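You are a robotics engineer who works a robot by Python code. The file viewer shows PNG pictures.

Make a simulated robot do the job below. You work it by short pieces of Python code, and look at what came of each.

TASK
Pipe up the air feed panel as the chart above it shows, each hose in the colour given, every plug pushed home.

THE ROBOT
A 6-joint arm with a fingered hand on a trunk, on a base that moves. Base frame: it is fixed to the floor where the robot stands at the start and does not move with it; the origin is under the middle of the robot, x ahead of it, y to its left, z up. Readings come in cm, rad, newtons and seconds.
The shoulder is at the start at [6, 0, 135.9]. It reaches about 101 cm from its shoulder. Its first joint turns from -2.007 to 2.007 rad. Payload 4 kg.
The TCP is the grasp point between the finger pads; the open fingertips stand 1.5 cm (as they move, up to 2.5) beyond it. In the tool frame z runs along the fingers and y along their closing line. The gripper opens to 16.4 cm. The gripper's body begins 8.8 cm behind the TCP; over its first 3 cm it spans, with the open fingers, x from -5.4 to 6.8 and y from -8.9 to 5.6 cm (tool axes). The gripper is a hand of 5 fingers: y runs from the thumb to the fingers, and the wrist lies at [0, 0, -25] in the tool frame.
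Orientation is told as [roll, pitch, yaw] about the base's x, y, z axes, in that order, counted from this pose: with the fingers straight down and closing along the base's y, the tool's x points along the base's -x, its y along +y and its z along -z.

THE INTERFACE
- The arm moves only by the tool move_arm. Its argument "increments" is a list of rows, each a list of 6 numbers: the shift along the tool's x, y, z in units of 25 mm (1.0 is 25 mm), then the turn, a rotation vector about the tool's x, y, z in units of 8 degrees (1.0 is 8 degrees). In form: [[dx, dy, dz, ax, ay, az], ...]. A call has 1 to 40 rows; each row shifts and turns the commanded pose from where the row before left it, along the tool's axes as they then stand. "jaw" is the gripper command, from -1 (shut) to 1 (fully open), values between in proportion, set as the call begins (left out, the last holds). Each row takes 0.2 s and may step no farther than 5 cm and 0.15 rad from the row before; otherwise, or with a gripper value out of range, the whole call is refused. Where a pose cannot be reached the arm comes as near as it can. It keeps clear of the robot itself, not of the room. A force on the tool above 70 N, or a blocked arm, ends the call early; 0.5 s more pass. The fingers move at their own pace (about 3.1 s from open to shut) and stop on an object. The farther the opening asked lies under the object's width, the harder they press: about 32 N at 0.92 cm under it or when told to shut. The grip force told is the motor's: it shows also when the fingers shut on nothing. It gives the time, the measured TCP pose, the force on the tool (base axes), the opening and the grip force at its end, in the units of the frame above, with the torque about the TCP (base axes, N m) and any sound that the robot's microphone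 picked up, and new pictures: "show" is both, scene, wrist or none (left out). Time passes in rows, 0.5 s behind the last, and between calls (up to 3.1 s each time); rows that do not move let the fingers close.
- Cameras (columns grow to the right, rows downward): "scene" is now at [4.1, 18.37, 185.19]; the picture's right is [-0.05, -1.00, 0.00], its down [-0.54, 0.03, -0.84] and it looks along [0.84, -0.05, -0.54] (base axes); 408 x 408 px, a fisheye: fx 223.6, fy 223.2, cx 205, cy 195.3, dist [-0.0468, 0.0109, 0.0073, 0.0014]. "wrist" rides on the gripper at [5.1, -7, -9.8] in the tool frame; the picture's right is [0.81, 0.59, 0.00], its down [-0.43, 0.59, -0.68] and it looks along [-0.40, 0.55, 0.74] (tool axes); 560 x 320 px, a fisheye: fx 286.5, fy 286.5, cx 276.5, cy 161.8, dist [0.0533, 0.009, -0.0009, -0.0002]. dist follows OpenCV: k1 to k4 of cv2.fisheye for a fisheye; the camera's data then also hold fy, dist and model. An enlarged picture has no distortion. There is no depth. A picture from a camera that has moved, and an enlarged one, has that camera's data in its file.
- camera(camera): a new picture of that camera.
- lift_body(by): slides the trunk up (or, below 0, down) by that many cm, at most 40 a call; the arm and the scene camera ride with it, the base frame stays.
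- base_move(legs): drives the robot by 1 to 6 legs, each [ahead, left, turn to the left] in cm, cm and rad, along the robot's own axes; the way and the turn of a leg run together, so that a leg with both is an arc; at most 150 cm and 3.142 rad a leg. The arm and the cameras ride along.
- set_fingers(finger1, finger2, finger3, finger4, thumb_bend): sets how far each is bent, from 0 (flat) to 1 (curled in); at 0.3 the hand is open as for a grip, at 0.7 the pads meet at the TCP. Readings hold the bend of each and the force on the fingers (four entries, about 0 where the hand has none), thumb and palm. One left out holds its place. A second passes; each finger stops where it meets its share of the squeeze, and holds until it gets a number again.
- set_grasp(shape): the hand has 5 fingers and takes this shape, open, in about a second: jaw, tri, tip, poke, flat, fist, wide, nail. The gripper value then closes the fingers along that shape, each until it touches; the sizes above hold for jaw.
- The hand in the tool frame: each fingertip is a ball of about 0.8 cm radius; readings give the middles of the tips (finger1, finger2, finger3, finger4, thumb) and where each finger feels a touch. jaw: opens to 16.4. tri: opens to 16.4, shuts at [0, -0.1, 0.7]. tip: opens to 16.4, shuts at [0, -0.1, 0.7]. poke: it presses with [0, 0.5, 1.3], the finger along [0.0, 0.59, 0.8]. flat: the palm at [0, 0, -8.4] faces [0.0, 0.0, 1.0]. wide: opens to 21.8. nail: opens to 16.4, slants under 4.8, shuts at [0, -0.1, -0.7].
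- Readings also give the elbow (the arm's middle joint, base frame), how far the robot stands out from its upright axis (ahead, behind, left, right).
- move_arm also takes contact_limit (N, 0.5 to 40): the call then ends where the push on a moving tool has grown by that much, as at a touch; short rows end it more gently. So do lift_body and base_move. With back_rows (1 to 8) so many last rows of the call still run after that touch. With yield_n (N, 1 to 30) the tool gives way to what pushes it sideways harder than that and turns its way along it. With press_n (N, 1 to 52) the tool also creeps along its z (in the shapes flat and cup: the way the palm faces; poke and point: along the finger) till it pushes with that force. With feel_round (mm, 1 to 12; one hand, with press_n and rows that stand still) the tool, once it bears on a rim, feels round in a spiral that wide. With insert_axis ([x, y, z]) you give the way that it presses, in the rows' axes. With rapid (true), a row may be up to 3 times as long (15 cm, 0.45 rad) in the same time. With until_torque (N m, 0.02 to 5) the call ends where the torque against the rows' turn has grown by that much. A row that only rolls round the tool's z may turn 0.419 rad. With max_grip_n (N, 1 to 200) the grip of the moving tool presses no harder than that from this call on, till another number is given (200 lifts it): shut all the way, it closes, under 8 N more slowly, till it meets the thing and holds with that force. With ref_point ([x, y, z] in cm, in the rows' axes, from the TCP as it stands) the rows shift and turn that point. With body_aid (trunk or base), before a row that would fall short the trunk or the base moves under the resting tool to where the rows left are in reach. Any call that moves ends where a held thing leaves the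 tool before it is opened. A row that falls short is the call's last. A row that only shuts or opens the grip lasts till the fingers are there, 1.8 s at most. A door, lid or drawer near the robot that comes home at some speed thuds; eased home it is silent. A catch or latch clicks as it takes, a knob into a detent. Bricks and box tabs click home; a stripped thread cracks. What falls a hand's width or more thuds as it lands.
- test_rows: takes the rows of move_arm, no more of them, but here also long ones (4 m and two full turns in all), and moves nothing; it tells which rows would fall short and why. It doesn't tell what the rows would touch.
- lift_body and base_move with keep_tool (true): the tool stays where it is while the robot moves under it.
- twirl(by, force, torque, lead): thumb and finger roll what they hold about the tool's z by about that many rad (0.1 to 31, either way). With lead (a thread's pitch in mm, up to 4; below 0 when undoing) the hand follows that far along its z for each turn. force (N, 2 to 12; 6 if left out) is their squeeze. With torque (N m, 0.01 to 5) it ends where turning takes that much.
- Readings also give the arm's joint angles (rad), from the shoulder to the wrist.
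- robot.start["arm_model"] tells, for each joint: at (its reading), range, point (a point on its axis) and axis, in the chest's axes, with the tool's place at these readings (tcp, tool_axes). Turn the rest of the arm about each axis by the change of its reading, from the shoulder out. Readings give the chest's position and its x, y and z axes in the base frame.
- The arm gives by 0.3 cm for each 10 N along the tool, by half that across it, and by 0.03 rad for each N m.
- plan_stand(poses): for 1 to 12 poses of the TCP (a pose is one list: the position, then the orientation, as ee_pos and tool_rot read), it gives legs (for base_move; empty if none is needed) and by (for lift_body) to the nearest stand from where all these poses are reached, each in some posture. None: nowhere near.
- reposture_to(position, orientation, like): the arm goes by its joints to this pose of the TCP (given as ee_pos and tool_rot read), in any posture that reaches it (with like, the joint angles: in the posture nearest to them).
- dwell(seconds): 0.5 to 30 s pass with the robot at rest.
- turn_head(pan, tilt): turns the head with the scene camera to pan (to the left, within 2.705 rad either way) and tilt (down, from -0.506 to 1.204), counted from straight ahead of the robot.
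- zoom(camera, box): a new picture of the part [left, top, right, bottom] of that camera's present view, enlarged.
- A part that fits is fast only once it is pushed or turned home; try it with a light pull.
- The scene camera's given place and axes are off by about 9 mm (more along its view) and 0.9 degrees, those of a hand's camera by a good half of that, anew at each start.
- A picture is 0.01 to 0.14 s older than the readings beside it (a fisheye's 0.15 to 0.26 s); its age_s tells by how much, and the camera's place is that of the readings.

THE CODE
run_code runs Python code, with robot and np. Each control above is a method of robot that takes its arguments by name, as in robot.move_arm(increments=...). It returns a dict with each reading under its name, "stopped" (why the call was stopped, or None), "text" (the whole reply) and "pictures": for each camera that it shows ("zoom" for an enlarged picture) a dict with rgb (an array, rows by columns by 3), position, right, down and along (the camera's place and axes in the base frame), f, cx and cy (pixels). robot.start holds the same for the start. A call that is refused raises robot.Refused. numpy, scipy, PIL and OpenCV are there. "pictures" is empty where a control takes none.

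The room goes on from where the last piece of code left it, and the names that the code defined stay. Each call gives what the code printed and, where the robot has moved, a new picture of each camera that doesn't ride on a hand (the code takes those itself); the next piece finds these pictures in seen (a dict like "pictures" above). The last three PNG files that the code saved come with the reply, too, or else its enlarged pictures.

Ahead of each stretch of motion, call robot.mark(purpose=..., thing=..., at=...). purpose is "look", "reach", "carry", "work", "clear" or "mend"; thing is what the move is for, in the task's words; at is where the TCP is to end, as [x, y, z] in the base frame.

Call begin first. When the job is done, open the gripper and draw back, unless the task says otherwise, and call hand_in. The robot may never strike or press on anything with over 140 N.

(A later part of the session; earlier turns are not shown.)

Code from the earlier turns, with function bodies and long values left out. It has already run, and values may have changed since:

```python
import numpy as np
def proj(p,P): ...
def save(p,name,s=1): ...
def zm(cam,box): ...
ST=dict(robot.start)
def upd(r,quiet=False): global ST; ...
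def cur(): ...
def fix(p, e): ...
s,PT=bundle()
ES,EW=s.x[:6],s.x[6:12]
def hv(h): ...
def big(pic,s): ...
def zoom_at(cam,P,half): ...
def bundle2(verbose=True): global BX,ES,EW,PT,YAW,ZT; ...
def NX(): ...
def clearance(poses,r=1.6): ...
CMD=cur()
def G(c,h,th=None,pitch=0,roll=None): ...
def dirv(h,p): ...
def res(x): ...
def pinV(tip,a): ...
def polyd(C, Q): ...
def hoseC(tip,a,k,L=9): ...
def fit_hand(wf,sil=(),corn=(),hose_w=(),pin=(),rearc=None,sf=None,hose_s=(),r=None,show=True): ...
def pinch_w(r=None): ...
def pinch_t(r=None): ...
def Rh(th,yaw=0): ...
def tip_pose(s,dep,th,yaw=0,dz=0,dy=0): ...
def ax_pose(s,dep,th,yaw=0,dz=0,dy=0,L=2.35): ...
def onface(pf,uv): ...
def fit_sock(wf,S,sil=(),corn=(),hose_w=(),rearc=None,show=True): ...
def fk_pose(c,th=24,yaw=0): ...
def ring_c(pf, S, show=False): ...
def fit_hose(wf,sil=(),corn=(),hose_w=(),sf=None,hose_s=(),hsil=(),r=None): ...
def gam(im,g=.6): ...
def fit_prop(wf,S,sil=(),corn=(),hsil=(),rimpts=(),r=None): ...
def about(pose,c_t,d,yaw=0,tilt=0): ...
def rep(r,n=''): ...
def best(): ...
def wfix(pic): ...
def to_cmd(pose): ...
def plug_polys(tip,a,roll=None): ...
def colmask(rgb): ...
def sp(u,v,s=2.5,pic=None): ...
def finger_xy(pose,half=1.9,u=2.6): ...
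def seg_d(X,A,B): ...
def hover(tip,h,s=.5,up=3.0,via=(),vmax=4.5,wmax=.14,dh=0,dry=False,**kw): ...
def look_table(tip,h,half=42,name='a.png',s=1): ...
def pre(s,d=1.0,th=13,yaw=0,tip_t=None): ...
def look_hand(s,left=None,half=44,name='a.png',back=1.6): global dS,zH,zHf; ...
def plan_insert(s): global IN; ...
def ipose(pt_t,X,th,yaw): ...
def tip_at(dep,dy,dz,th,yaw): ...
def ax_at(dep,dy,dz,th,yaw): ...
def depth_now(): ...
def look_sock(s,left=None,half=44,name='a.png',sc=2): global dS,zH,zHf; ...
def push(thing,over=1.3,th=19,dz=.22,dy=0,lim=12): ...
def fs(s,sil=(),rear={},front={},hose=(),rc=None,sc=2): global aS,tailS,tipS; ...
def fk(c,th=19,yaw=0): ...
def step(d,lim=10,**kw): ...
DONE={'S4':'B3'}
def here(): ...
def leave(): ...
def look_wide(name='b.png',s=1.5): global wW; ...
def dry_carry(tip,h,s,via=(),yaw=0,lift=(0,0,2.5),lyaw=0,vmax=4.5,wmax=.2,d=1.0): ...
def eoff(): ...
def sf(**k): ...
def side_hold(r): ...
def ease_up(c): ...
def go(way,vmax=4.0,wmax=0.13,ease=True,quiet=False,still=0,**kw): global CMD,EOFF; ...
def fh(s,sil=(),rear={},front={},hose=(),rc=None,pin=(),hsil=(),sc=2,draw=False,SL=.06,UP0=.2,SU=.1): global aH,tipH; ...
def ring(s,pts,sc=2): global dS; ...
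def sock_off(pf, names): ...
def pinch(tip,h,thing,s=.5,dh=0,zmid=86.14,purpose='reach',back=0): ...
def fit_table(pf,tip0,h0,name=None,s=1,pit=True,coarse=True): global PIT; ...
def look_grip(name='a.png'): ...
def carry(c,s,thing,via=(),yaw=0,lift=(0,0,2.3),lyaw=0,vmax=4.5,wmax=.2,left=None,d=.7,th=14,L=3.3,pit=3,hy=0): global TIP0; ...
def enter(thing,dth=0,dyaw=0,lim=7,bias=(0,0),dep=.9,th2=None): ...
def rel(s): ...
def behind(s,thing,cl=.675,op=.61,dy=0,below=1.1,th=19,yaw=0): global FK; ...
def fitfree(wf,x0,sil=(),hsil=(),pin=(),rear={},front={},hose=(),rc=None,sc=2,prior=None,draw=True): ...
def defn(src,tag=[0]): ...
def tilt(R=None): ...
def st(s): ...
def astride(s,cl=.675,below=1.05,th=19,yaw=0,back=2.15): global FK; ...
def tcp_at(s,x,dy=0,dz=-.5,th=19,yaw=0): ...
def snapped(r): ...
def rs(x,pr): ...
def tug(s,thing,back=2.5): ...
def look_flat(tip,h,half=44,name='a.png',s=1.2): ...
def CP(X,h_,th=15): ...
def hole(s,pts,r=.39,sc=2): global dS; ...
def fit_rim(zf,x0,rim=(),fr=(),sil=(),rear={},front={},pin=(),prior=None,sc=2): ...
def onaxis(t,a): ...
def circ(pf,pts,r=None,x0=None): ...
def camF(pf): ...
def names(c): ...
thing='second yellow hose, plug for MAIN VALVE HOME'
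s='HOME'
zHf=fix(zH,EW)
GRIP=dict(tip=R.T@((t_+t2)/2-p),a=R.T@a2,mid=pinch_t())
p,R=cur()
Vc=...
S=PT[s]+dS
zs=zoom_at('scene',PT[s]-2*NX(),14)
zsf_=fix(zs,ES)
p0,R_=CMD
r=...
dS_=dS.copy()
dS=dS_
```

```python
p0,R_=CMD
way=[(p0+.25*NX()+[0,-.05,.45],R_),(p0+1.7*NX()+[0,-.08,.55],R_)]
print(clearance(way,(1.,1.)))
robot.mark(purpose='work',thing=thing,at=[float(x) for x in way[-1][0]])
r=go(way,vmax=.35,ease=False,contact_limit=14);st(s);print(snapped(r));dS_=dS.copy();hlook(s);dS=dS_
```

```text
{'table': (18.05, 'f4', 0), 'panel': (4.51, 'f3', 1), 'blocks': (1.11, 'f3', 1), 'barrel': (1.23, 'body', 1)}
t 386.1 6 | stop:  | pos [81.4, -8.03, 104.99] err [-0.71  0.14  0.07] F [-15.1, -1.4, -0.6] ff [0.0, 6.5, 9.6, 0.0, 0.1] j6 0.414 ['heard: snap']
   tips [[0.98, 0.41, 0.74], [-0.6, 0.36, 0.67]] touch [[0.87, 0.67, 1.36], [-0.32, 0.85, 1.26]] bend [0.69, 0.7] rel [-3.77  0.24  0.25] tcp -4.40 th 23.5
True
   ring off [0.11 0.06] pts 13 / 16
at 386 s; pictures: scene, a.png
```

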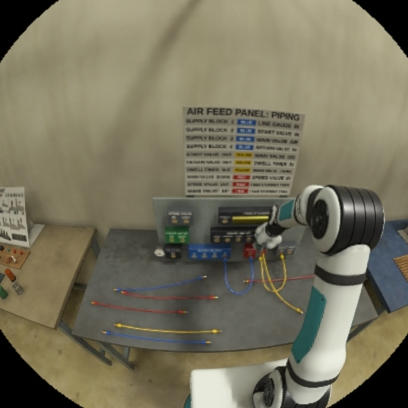

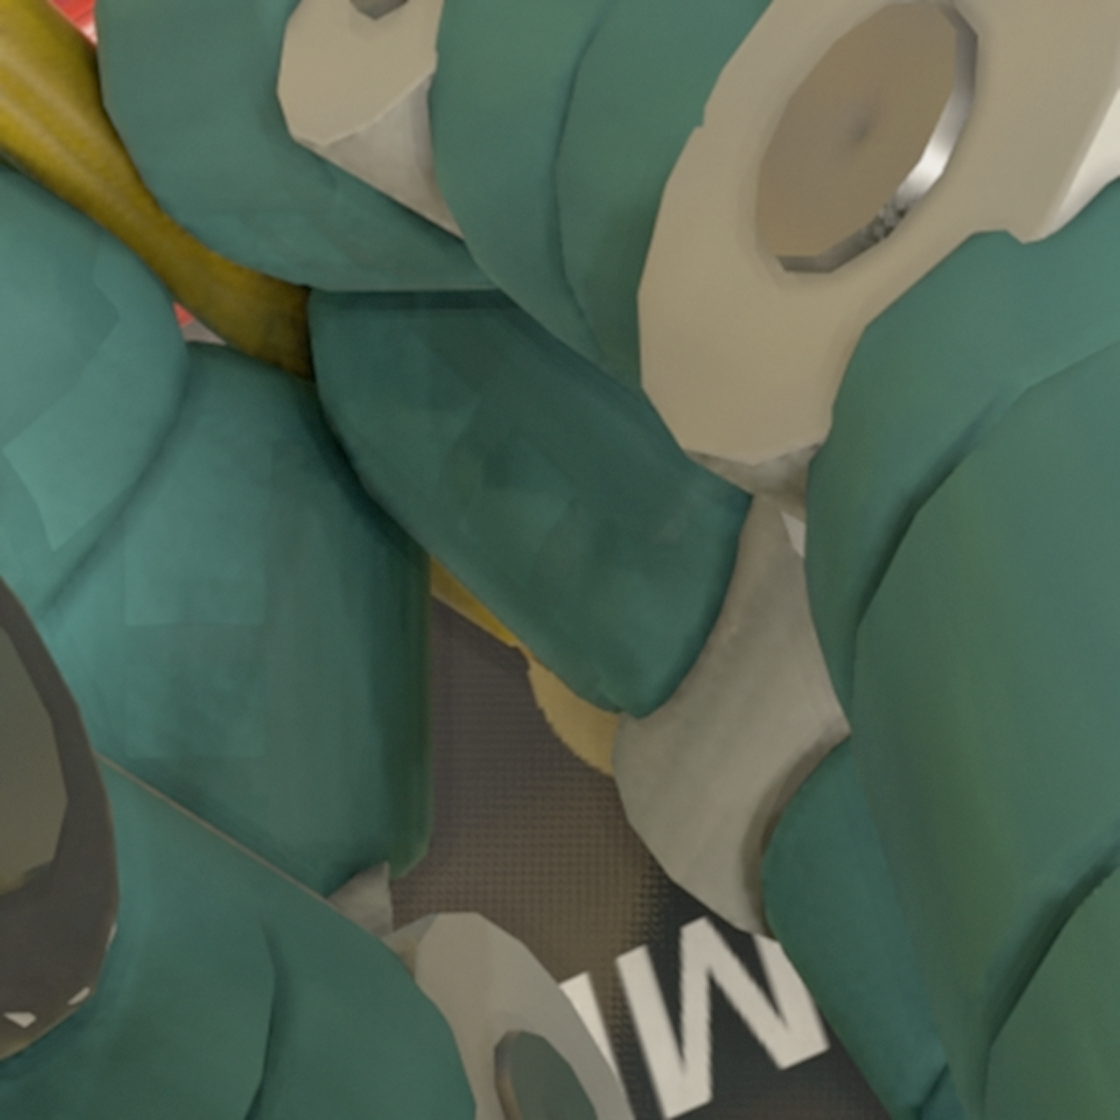

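```python
defn('''
def hout(s,thing,to=-5.45,name='a.png',side=0.):
    p,R=CMD;tg=p+(to-(p-PT[s])@NX())*NX()
    robot.mark(purpose='work',thing=thing+', light pull',at=[float(x) for x in tg])
    r=go([(tg,R)],vmax=.8,ease=False)
    if r['stopped']: r=go([(tg,R)],vmax=.8,ease=False)
    st(s);Fx=r['wrist_force'][0]
    robot.mark(purpose='clear',thing=thing,at=[float(x) for x in CMD[0]])
    sf(finger2=OPEN,finger3=OPEN,finger1=side,finger4=side);look_sock(s,None,half=48,sc=1.4,name=name);return Fx
''')
print('pull',hout(s,thing));DONE['HOME']='Y3';print(ST['bend'])
zs=zm('scene',[250,255,350,345]);zsf=fix(zs,ES);save(big(zs,2.5),'b.png')
```

```text
t 387.2 3 | stop: stopped in row 3: the held thing left the tool; the commanded pose is  | pos [80.97, -7.93, 104.95] err [0. 0. 0.] F [-2.8, 0.2, 0.7] ff [0.0, 0.1, 0.1, 0.1, 0.0] j6 0.4 []
t 387.8 1 | stop:  | pos [80.64, -8.15, 104.99] err [ 0.29 -0.02  0.07] F [2.5, 1.0, -0.2] ff [0.1, 0.0, 0.0, 0.1, 0.0] j6 0.379 []
   tips [[0.87, 0.89, 0.94], [-0.58, 0.89, 0.8]] touch [0, 0] bend [0.67, 0.68] rel [-3.99  0.07  0.32] tcp -5.16 th 24.4
t 389.1 fingers | stop:  | pos [80.49, -8.08, 104.95] err [0.14 0.05 0.03] F [-0.2, -0.4, -0.3] ff [0.0, 0.0, 0.0, 0.0, 0.1] j6 0.379 []
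   ring off [ 0.015 -0.103] pts 6 / 7
pull 2.5
[0.39, 0.59, 0.59, 0.42, 1.0]
at 389 s; pictures: scene, a.png, b.png
```

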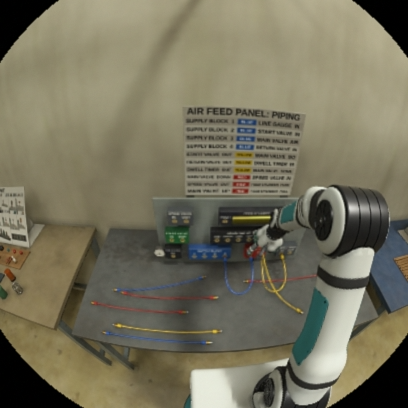

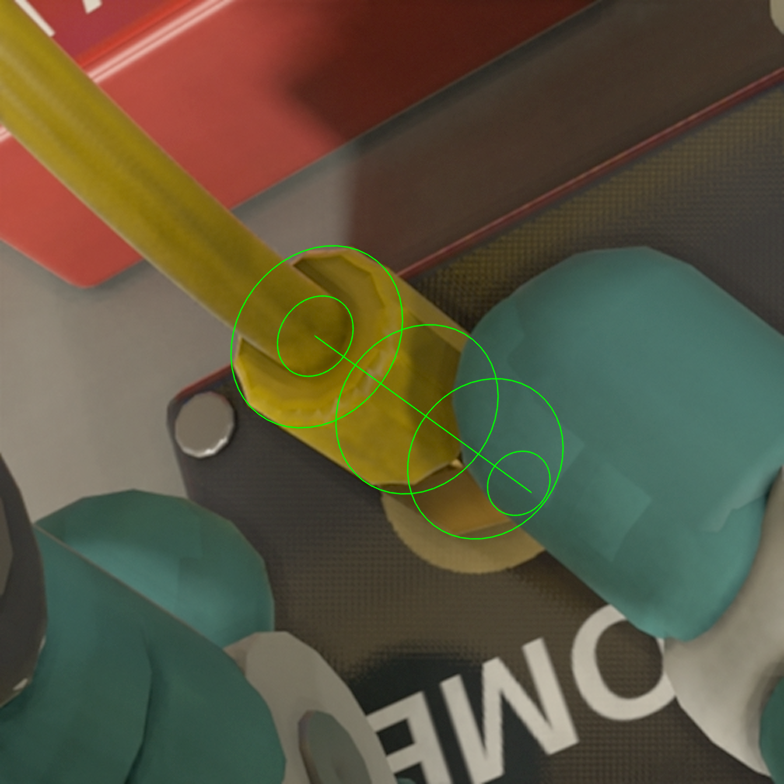

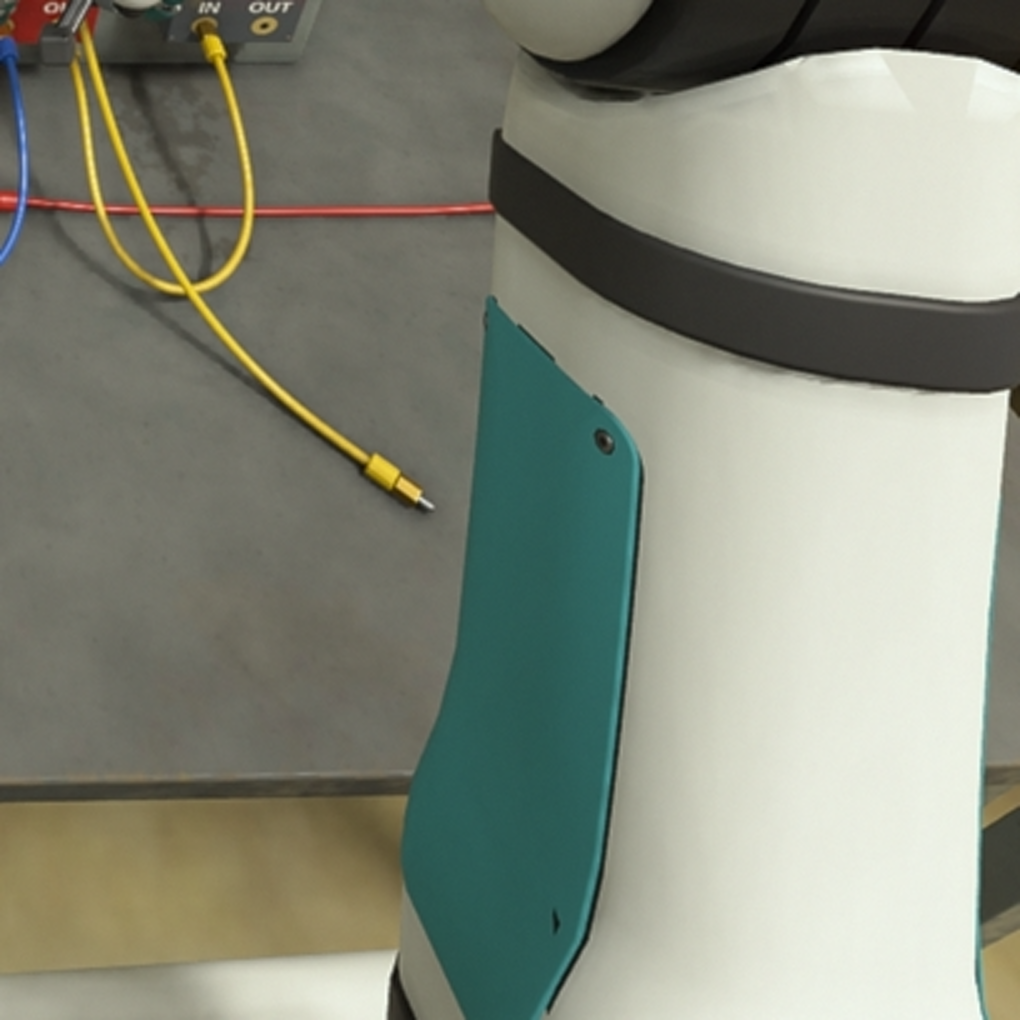

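```python
defn('''
def loc(a,b,s=2.5):
    a_=sp(*a,s);b_=sp(*b,s);return find(a_,float(np.degrees(np.arctan2(*(a_-b_)[[1,0]]))))
''')
tip,h=loc((435,509),(368,462));s='DTout';thing='second yellow hose, plug for DWELL TIMER OUT'
p,R=here();via=[(p+[-1.5,0,3.4],R),G([70,-17,106],-50,19),G([61,-24,96],h+10)]
hover(tip,h,s=-.6,up=2.2,via=via,wmax=.148,dh=5,dry=True)
```

```text
   table plug [ 55.14 -25.94  85.75] h -135.3 pitch 0.0 fill 0.99
19 rows {'table': (2.41, 'f2', 18), 'panel': (5.37, 'f3', 0), 'blocks': (1.97, 'f3', 0), 'barrel': (2.26, 'f3', 0)}
every row is in reach
fingertips at the last pose, as now bent (base frame): [[65.7, -24.4, 86.4], [59.2, -24.6, 88.4], [56.6, -22.2, 88.4], [56.1, -16.4, 86.4], [58.5, -22.6, 93.0]]
at 389 s; pictures: scene, b.png
```

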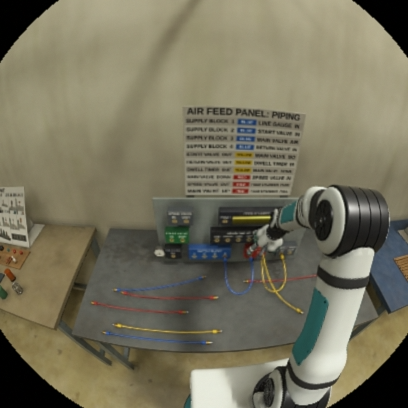

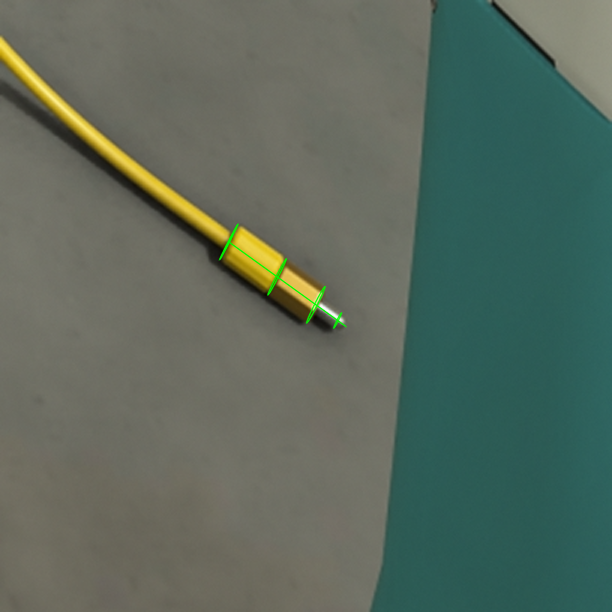

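```python
TH=12
defn('''
def approach(tip,h,thing,via,purpose='reach',s=-.6,dh=4,wmax=.148):
    robot.mark(purpose=purpose,thing=thing,at=[float(x) for x in pick_pose(tip-LT*hv(h),h,s=s)[0]])
    r=hover(tip,h,s=s,up=2.2,via=via,wmax=wmax,dh=dh,still=1)
    if r['stopped']: return None,tip,h
    tip,h=look_table(tip,h);tip,h=look_flat(np.r_[tip[:2],ZT],h,name='b.png')
    return hpinch(tip,h,thing,s=s,dh=dh,zmid=86.17,cl=(.707,.707),purpose=purpose)
def secure(s,thing,d=(0,0,2.6),yaw=0,sides=(.71,.738)):
    robot.mark(purpose='carry',thing=thing,at=[float(x) for x in PT[s]-6*NX()])
    d=np.array(d,float);r=run([about(CMD,CT,d*[g,g,f],yaw*g) for f,g in((.12,0),(.32,.08),(.62,.35),(.9,.75),(1,1))]);print('   tips',r['fingertips'][1:3])
    r=sf(finger1=sides[0],finger4=sides[1]);r=upd(robot.dwell(seconds=2.0),True);print('   ',r['bend'],r['fingertips'][:4]);glook()
''')
c,tip,h=approach(tip,h,thing,via)
```

```text
19 rows {'table': (2.37, 'f2', 18), 'panel': (5.37, 'f3', 0), 'blocks': (1.97, 'f3', 0), 'barrel': (2.26, 'f3', 0)}
t 393.3 20 | stop:  | pos [59.62, -21.46, 88.3] err [ 0.06 -0.17 -0.22] F [-0.3, 0.4, 0.2] ff [0.0, 0.0, 0.1, 0.1, 0.0] j6 0.525 []
   table plug [ 55.24 -25.8   85.64] h -137.7 pitch -6.5 fill 0.97
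   table plug [ 55.11 -26.    85.75] h -135.2 pitch 0.0 fill 0.96
t 394.2 3 | stop:  | pos [59.65, -21.45, 86.5] err [ 0.09 -0.22 -0.11] F [-0.4, -0.3, -0.3] ff [0.0, 0.1, 0.0, 0.0, 0.0] j6 0.497 []
   table plug [ 55.52 -25.93  85.75] h -134.8 pitch 0.0 fill 0.94
   off along -0.46 lat 0.11 dz 0.01
   NOT CLOSED
at 394 s; pictures: scene, a.png, b.png, c.png
```

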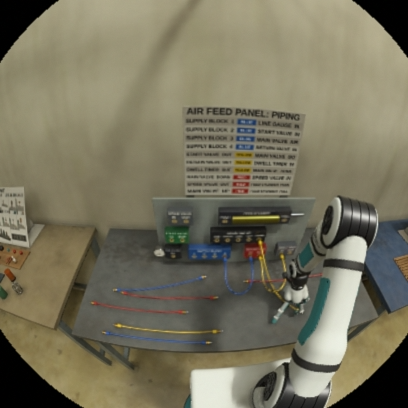

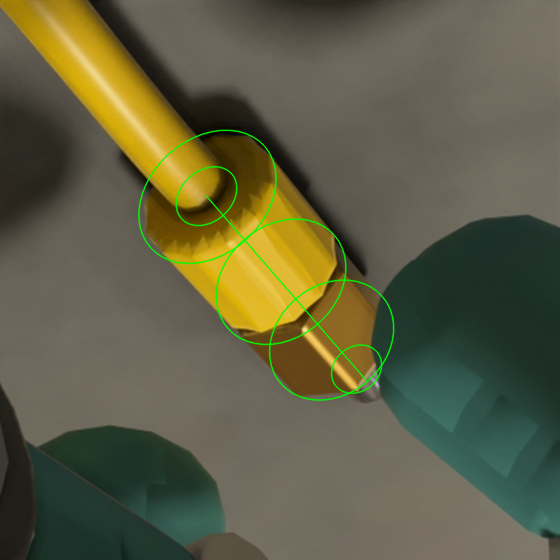

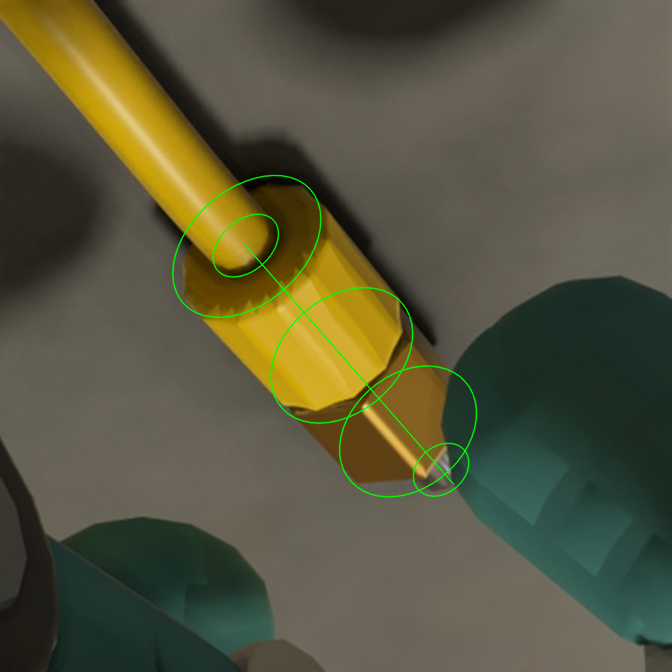

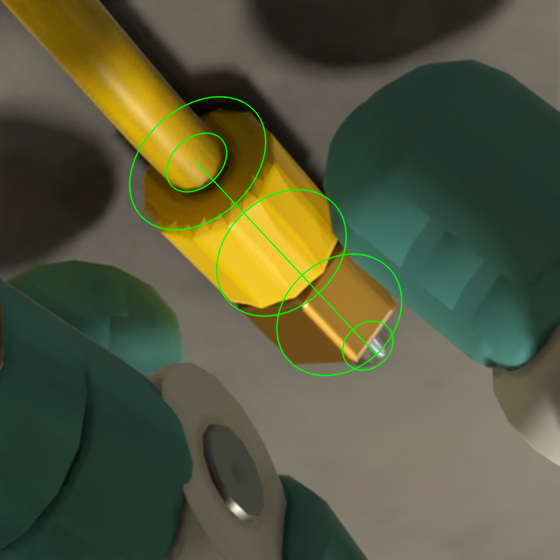

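```python
r=go([(CMD[0]-.3*hv(h),CMD[1])],vmax=1,ease=False)
r=sf(finger2=.707,finger3=.707);print(r['fingertips'][1:3],pinch_w())
T_=np.array(r['fingertips'])
if T_[1,0]-T_[2,0]<2.0 and T_[1,1]<1.15: secure(s,thing)
```

```text
t 394.7 1 | stop:  | pos [59.8, -21.2, 86.61] err [ 0.03 -0.19 -0.  ] F [0.7, -0.5, 0.5] ff [0.0, 0.0, 0.0, 0.1, 0.0] j6 0.501 []
t 396.0 fingers | stop:  | pos [59.77, -21.21, 86.63] err [ 0.   -0.2   0.02] F [-0.2, -0.3, 0.7] ff [0.0, 0.0, 0.0, 0.0, 0.0] j6 0.501 []
[[0.87, 0.87, 0.79], [-0.82, 0.68, 0.79]] [ 59.183 -21.923  86.02 ]
t 397.5 5 | stop:  | pos [59.74, -21.14, 89.32] err [-0.03 -0.13  0.11] F [0.0, -0.7, 0.0] ff [0.0, 0.0, 0.1, 0.0, 0.0] j6 0.543 []
   tips [[0.82, 0.76, 0.82], [-0.82, 0.68, 0.79]]
t 398.8 fingers | stop:  | pos [59.74, -21.1, 89.28] err [-0.03 -0.09  0.07] F [-0.5, 0.1, 0.1] ff [0.1, 0.0, 0.0, 0.0, 0.0] j6 0.541 []
    [0.68, 0.67, 0.67, 0.69, 1.0] [[1.0, -0.43, 0.78], [0.76, 0.86, 0.81], [-0.85, 0.82, 0.84], [-0.93, -0.39, 0.71]]
at 401 s; pictures: scene, a.png, b.png
```

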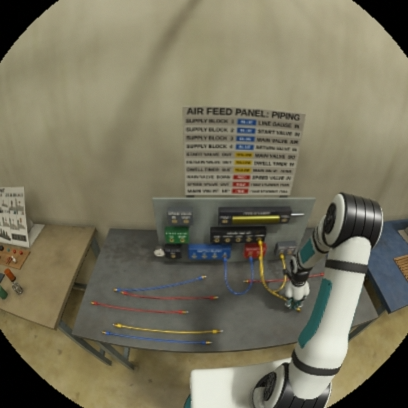

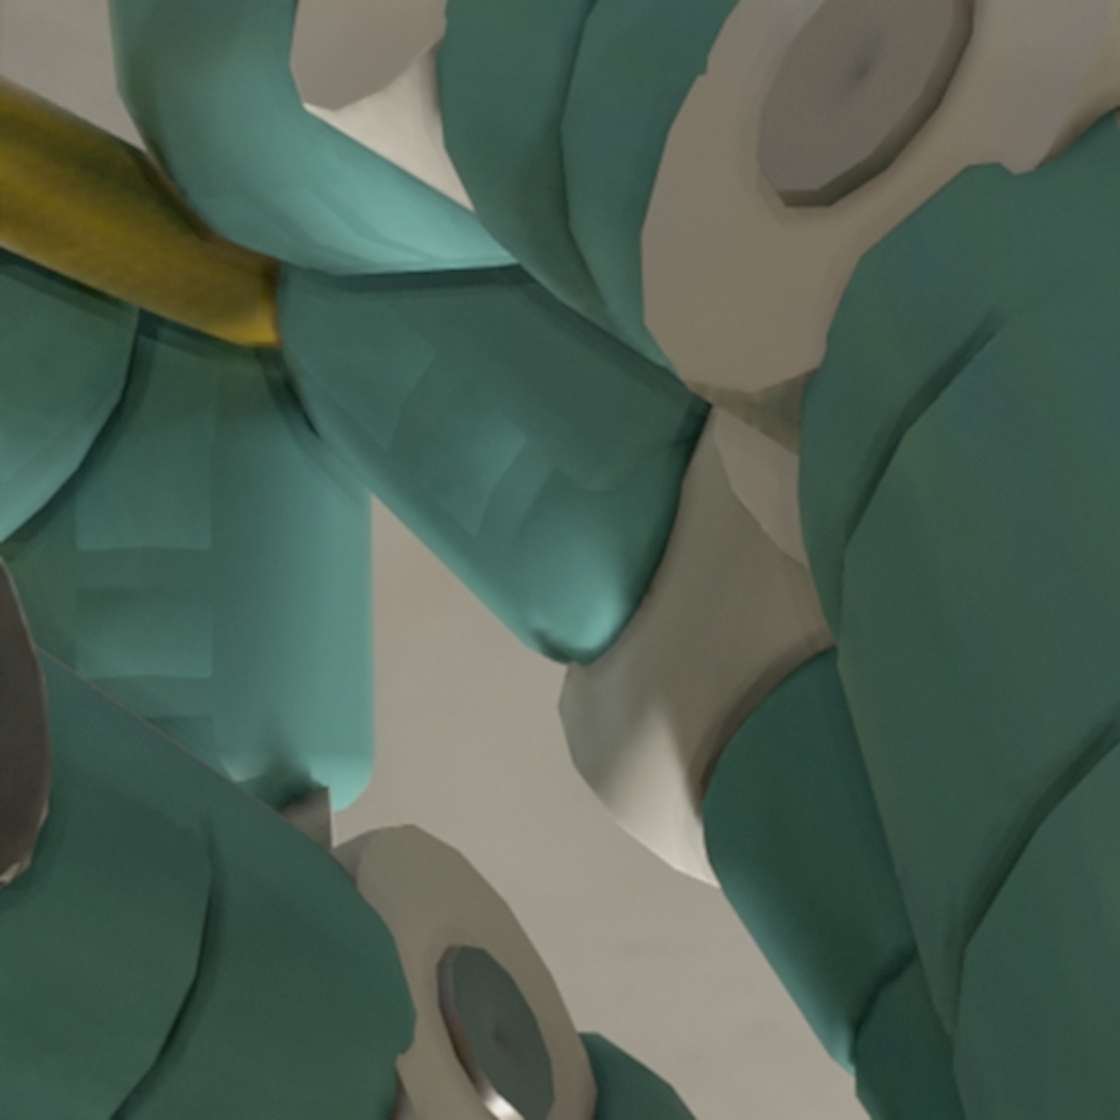

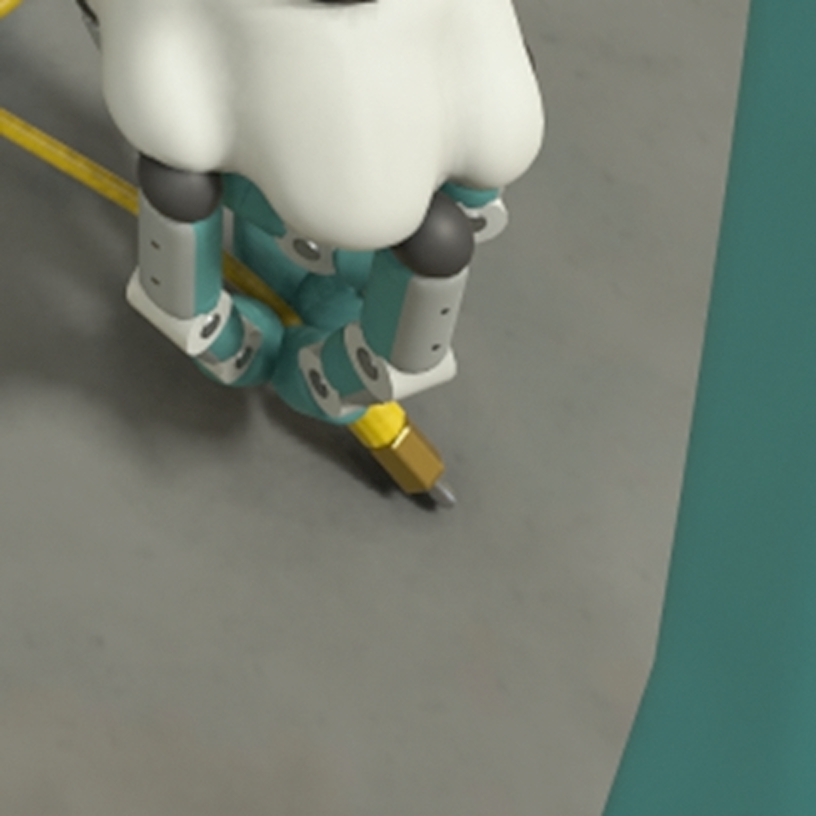

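```python
mid=pinch_w();p,R=cur()
zw2=zoom_at('wrist',mid-3*hv(h)+[0,0,1],85);zw2f=fix(zw2,EW);save(gam(big(zw2,1.5),.7),'a.png')
V=[dict(pic=zsf_,sg=.04,shift=1,pin=[(454,505),(447,487),(432,497)],sil=[(402,407),(352,424),(368,445)],hsil=[(415,428),(442,465),(375,455),(405,491)],fr=[(385,445),(405,425)],hose=[(275,303),(235,270),(120,190),(60,155),(10,125)]),dict(pic=zHf,hose=[(15,170),(120,222),(240,295)])]
t_,a_,H=fit3(V,np.r_[mid+4.3*hv(h)-[0,0,3],h,-30],UP=(.4,.25),LAT=(0,.1),prior=lambda t,a:[(t[2]-85.4)/.15])
print(np.round(((H-p)@R)[2:24:3],2).tolist(),tilt())
```

```text
tip [ 56.07 -24.9   85.69] head -132.1 (in hand -2.3) pitch -32.6 L 5.21 lat 0.04 up 0.24 rms 1.01 sd [0.1  0.1  0.14 1.32 1.11] k [ 0.078  0.041 -0.009 -0.001  0.105 -0.002 -0.001] shift [0.   0.02 0.   0.  ]
[[-0.11, 1.22, 1.46], [-0.08, 0.65, 0.98], [-0.06, 0.05, 0.53], [-0.06, -0.58, 0.12], [-0.08, -1.24, -0.23], [-0.1, -1.93, -0.53], [-0.12, -2.63, -0.79], [-0.15, -3.35, -0.99]] 12.089108812844115
at 401 s; pictures: a.png, b.png, c.png
```

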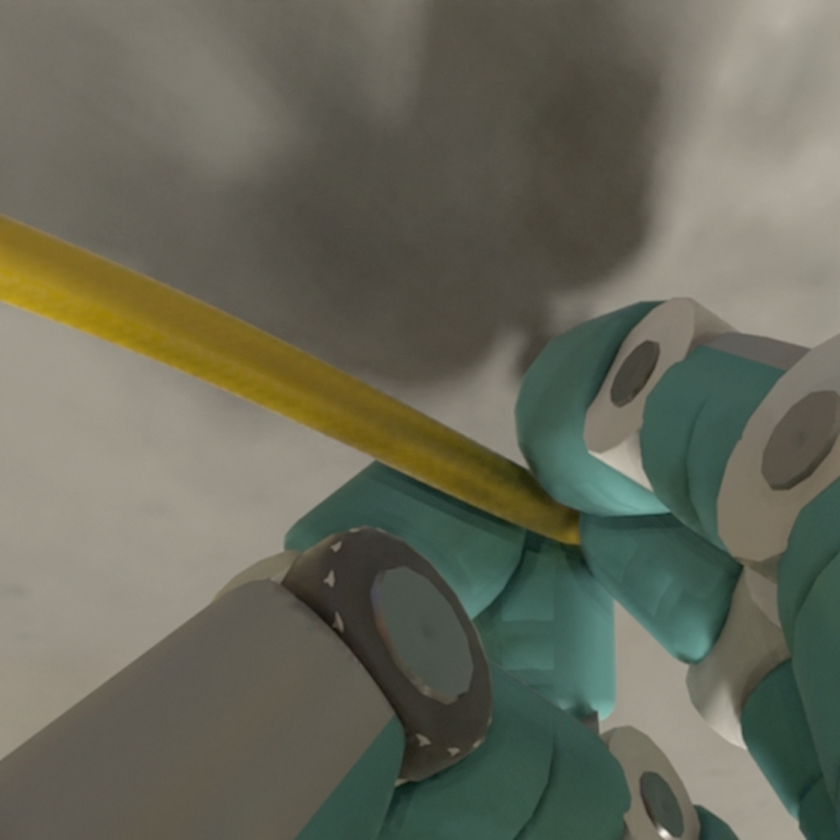

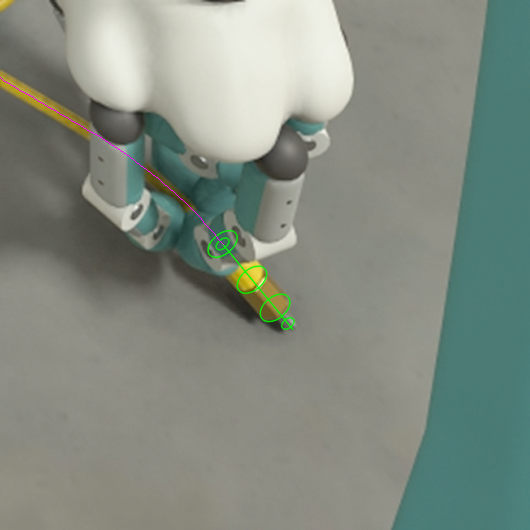

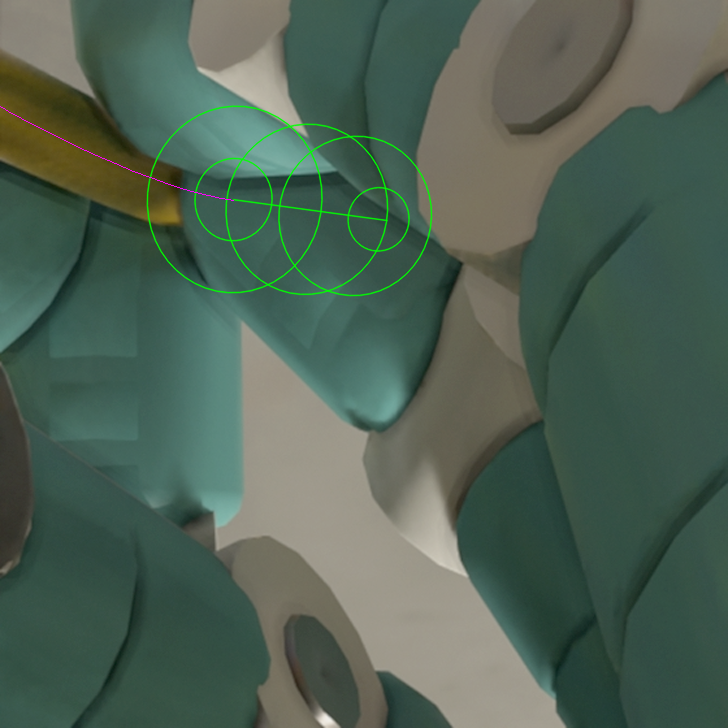

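```python
robot.mark(purpose='mend',thing=thing,at=[float(x) for x in CMD[0]])
r=sf(finger1=.63,finger4=.63);print(r['bend'],r['fingertips'][:4]);glook()
```

```text
t 401.6 fingers | stop:  | pos [59.74, -21.1, 89.28] err [-0.03 -0.09  0.07] F [0.1, -0.6, -0.7] ff [0.0, 0.0, 0.0, 0.0, 0.1] j6 0.541 []
[0.63, 0.67, 0.67, 0.63, 1.0] [[2.12, -0.74, 0.71], [0.83, 0.84, 0.82], [-0.84, 0.77, 0.74], [-2.1, -0.57, 0.66]]
at 402 s; pictures: scene, a.png, b.png
```

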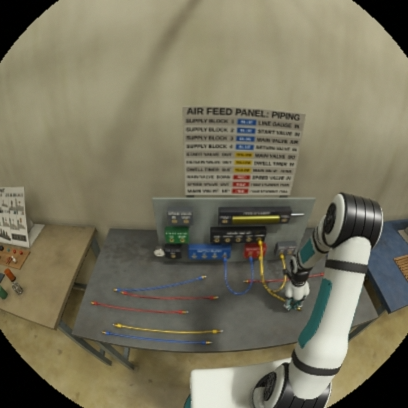

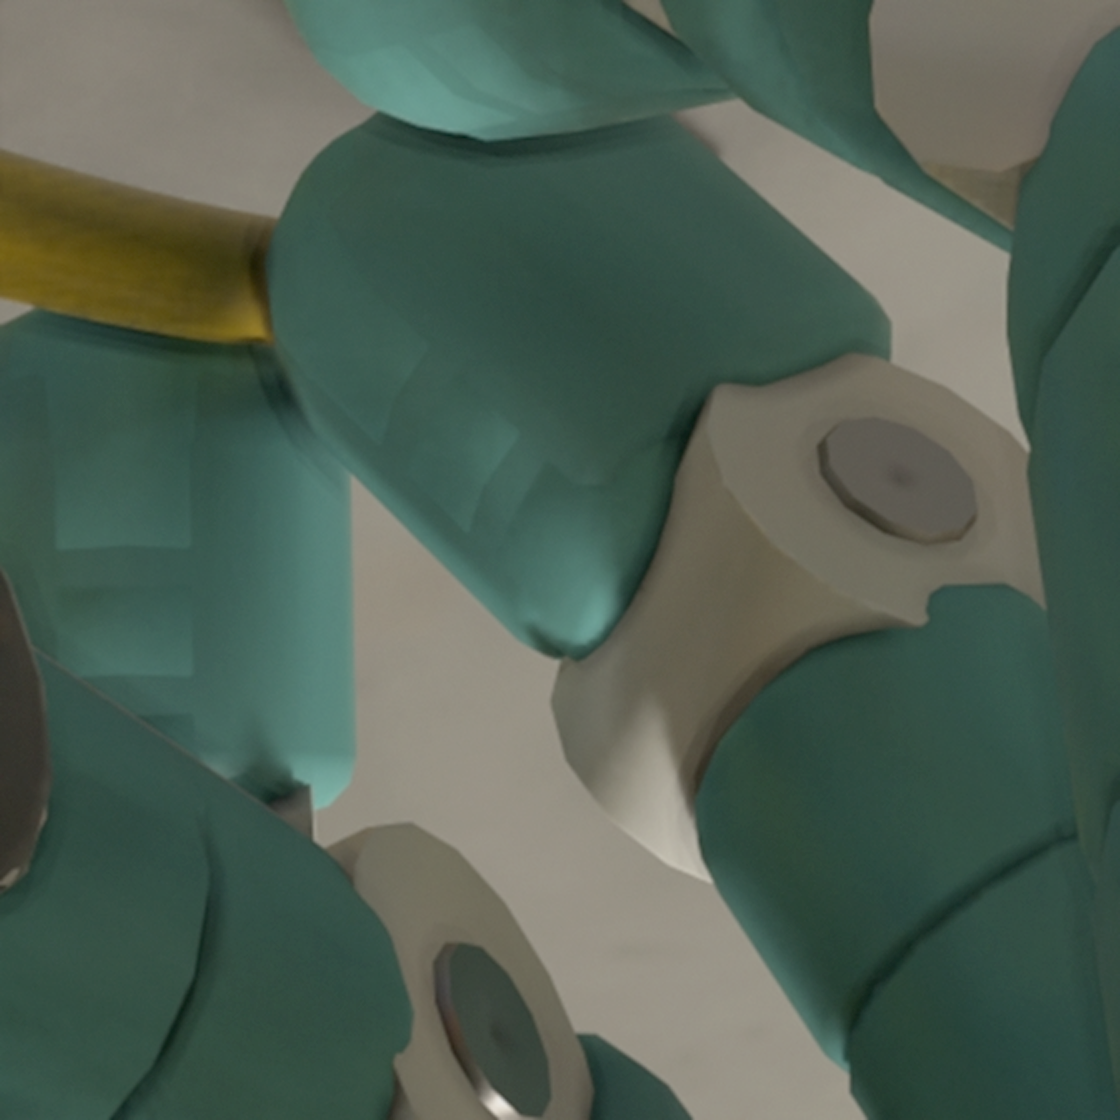

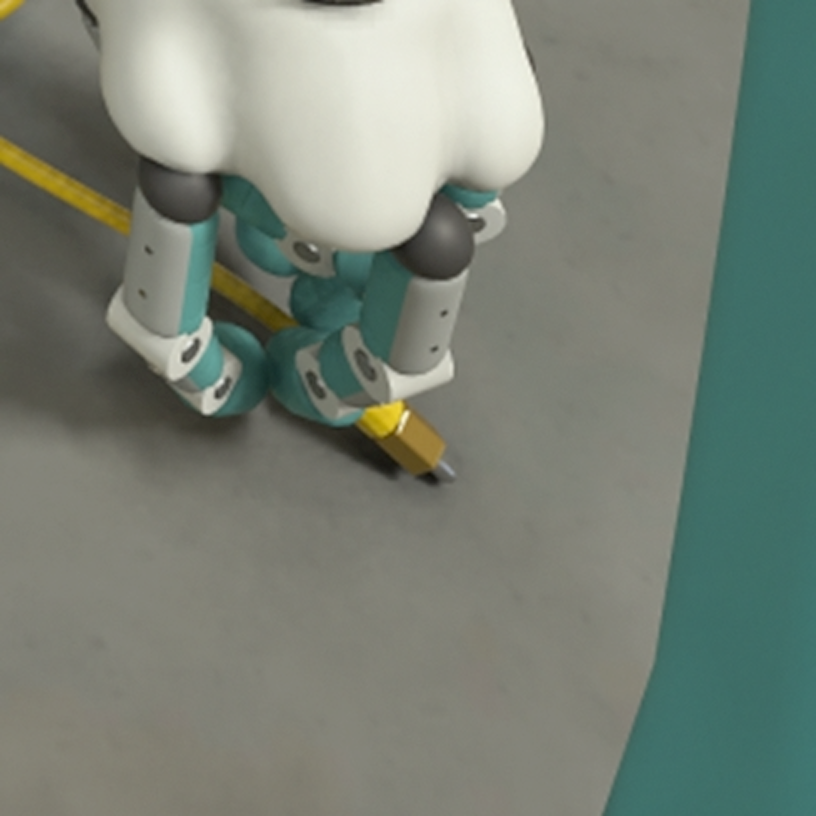

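```python
pt=pinch_t();tg=about(CMD,pt,-.55*hv(h)+[0,0,-1.45],2,12.5)
print(tilt(tg[1]),clearance([tg],(1.,2.3)))
r=go([tg],vmax=.6,wmax=.07,ease=False);print(r['fingertips'][:4],pinch_w(),tilt())
r=sf(finger1=.715,finger4=.735);r=upd(robot.dwell(seconds=.5),True);print(r['bend'],r['fingertips'][:4]);glook()
```

```text
-0.49999999999999795 {'table': (1.24, 'f2', 0), 'panel': (18.3, 'cam', 0), 'blocks': (14.9, 'cam', 0), 'barrel': (19.97, 'cam', 0)}
t 402.8 4 | stop:  | pos [60.15, -20.85, 88.05] err [ 0.11 -0.13  0.1 ] F [0.2, 0.2, -0.4] ff [0.1, 0.1, 0.1, 0.0, 0.0] j6 0.407 []
[[2.12, -0.74, 0.71], [0.83, 0.84, 0.82], [-0.84, 0.77, 0.74], [-2.08, -0.76, 0.72]] [ 59.642 -21.466  87.264] -0.4583641734141391
t 403.8 fingers | stop:  | pos [60.14, -20.83, 88.06] err [ 0.1  -0.11  0.11] F [0.8, 0.0, 0.0] ff [0.0, 0.1, 0.0, 0.0, 0.1] j6 0.407 []
[0.68, 0.67, 0.67, 0.7, 1.0] [[0.99, -0.34, 0.83], [0.79, 0.92, 0.89], [-0.9, 0.89, 0.92], [-0.8, -0.37, 0.52]]
at 404 s; pictures: scene, a.png, b.png
```

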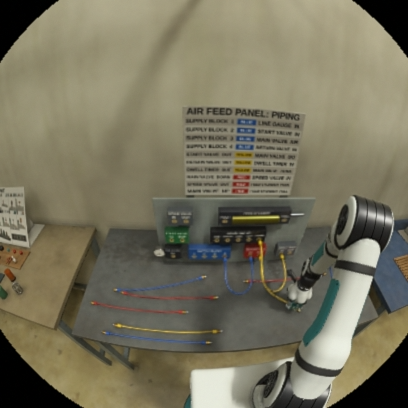

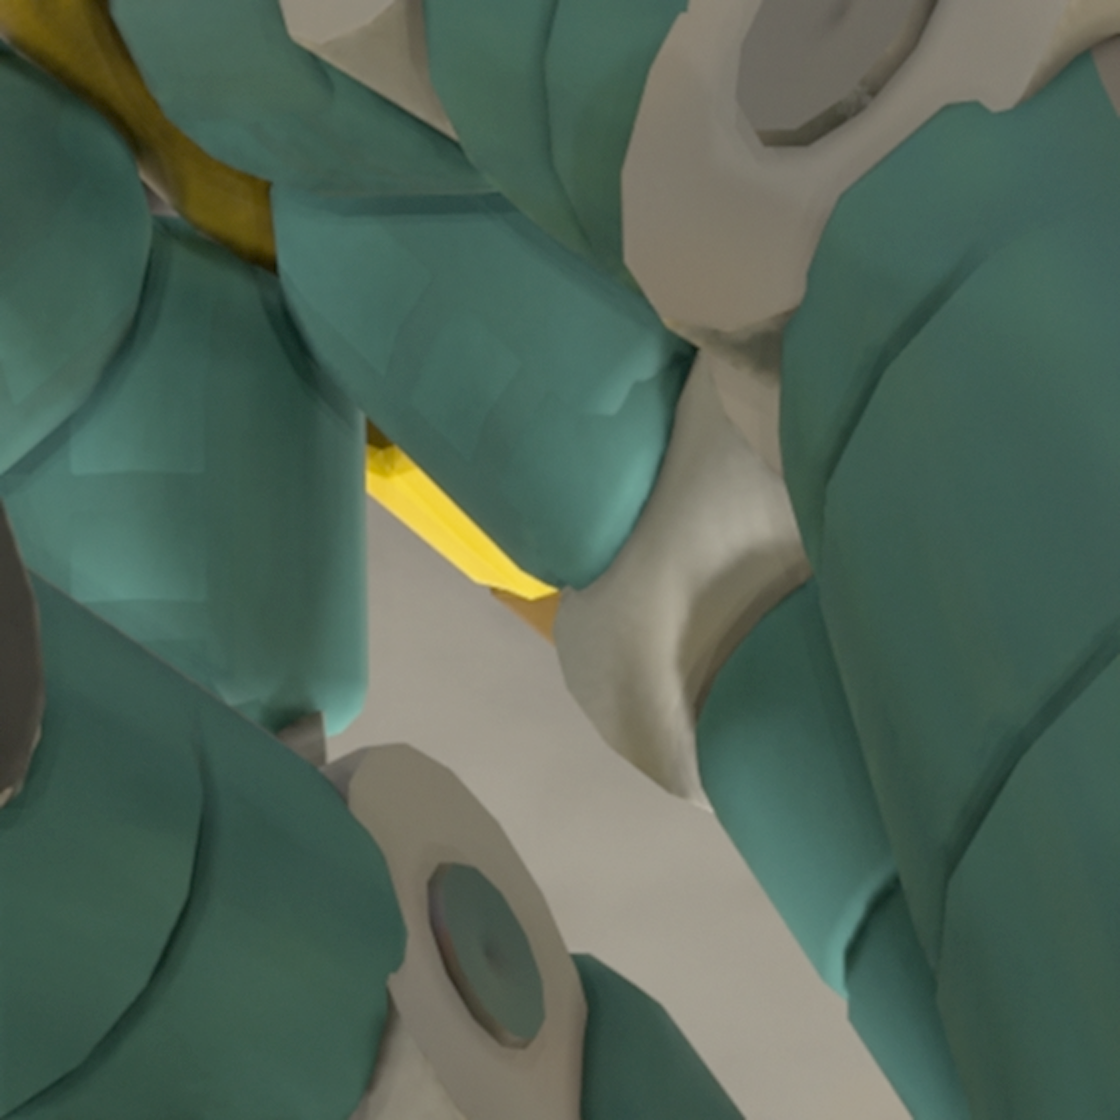

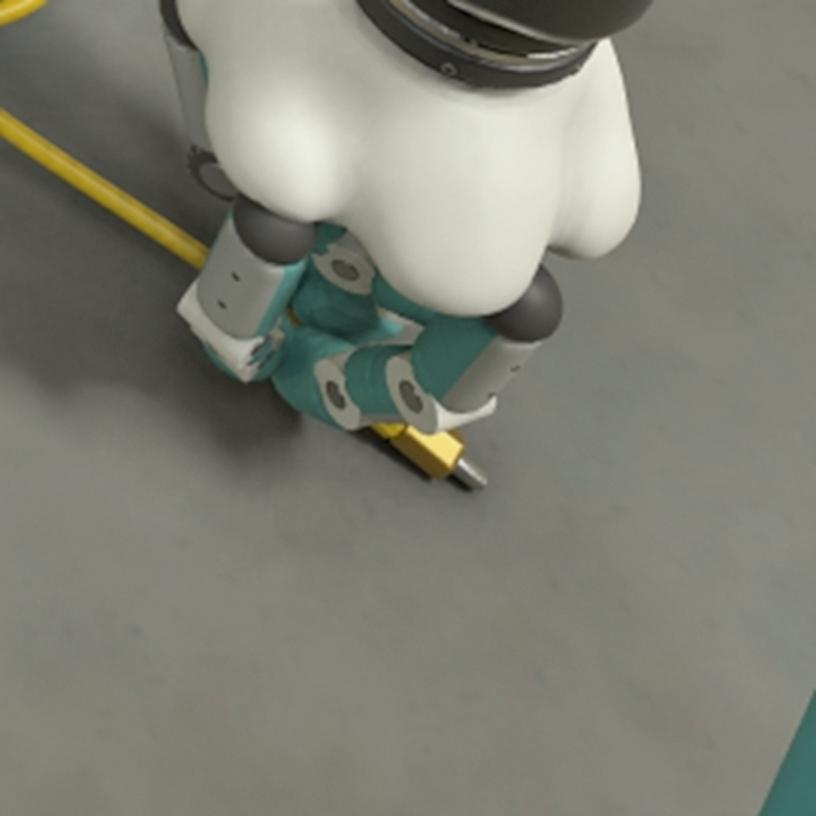

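```python
robot.mark(purpose='carry',thing=thing,at=[float(x) for x in PT[s]-6*NX()])
ps=path2([G([60,-25.5,91.5],-115,7),G([66,-30.5,94.5],-75,14)],CMD,3,.14,vz=1.7)
r=run(ps,2);print(r['bend'],r['fingertips'][:4]);glook()
```

```text
t 406.6 11 | stop:  | pos [65.42, -28.64, 94.47] err [-0.07 -0.05 -0.31] F [-0.1, 0.5, 0.5] ff [0.1, 0.1, 0.0, 0.0, 0.0] j6 0.459 []
[0.68, 0.67, 0.67, 0.7, 1.0] [[0.99, -0.34, 0.83], [0.79, 0.92, 0.89], [-0.9, 0.89, 0.92], [-0.8, -0.37, 0.52]]
at 407 s; pictures: scene, a.png, b.png
```

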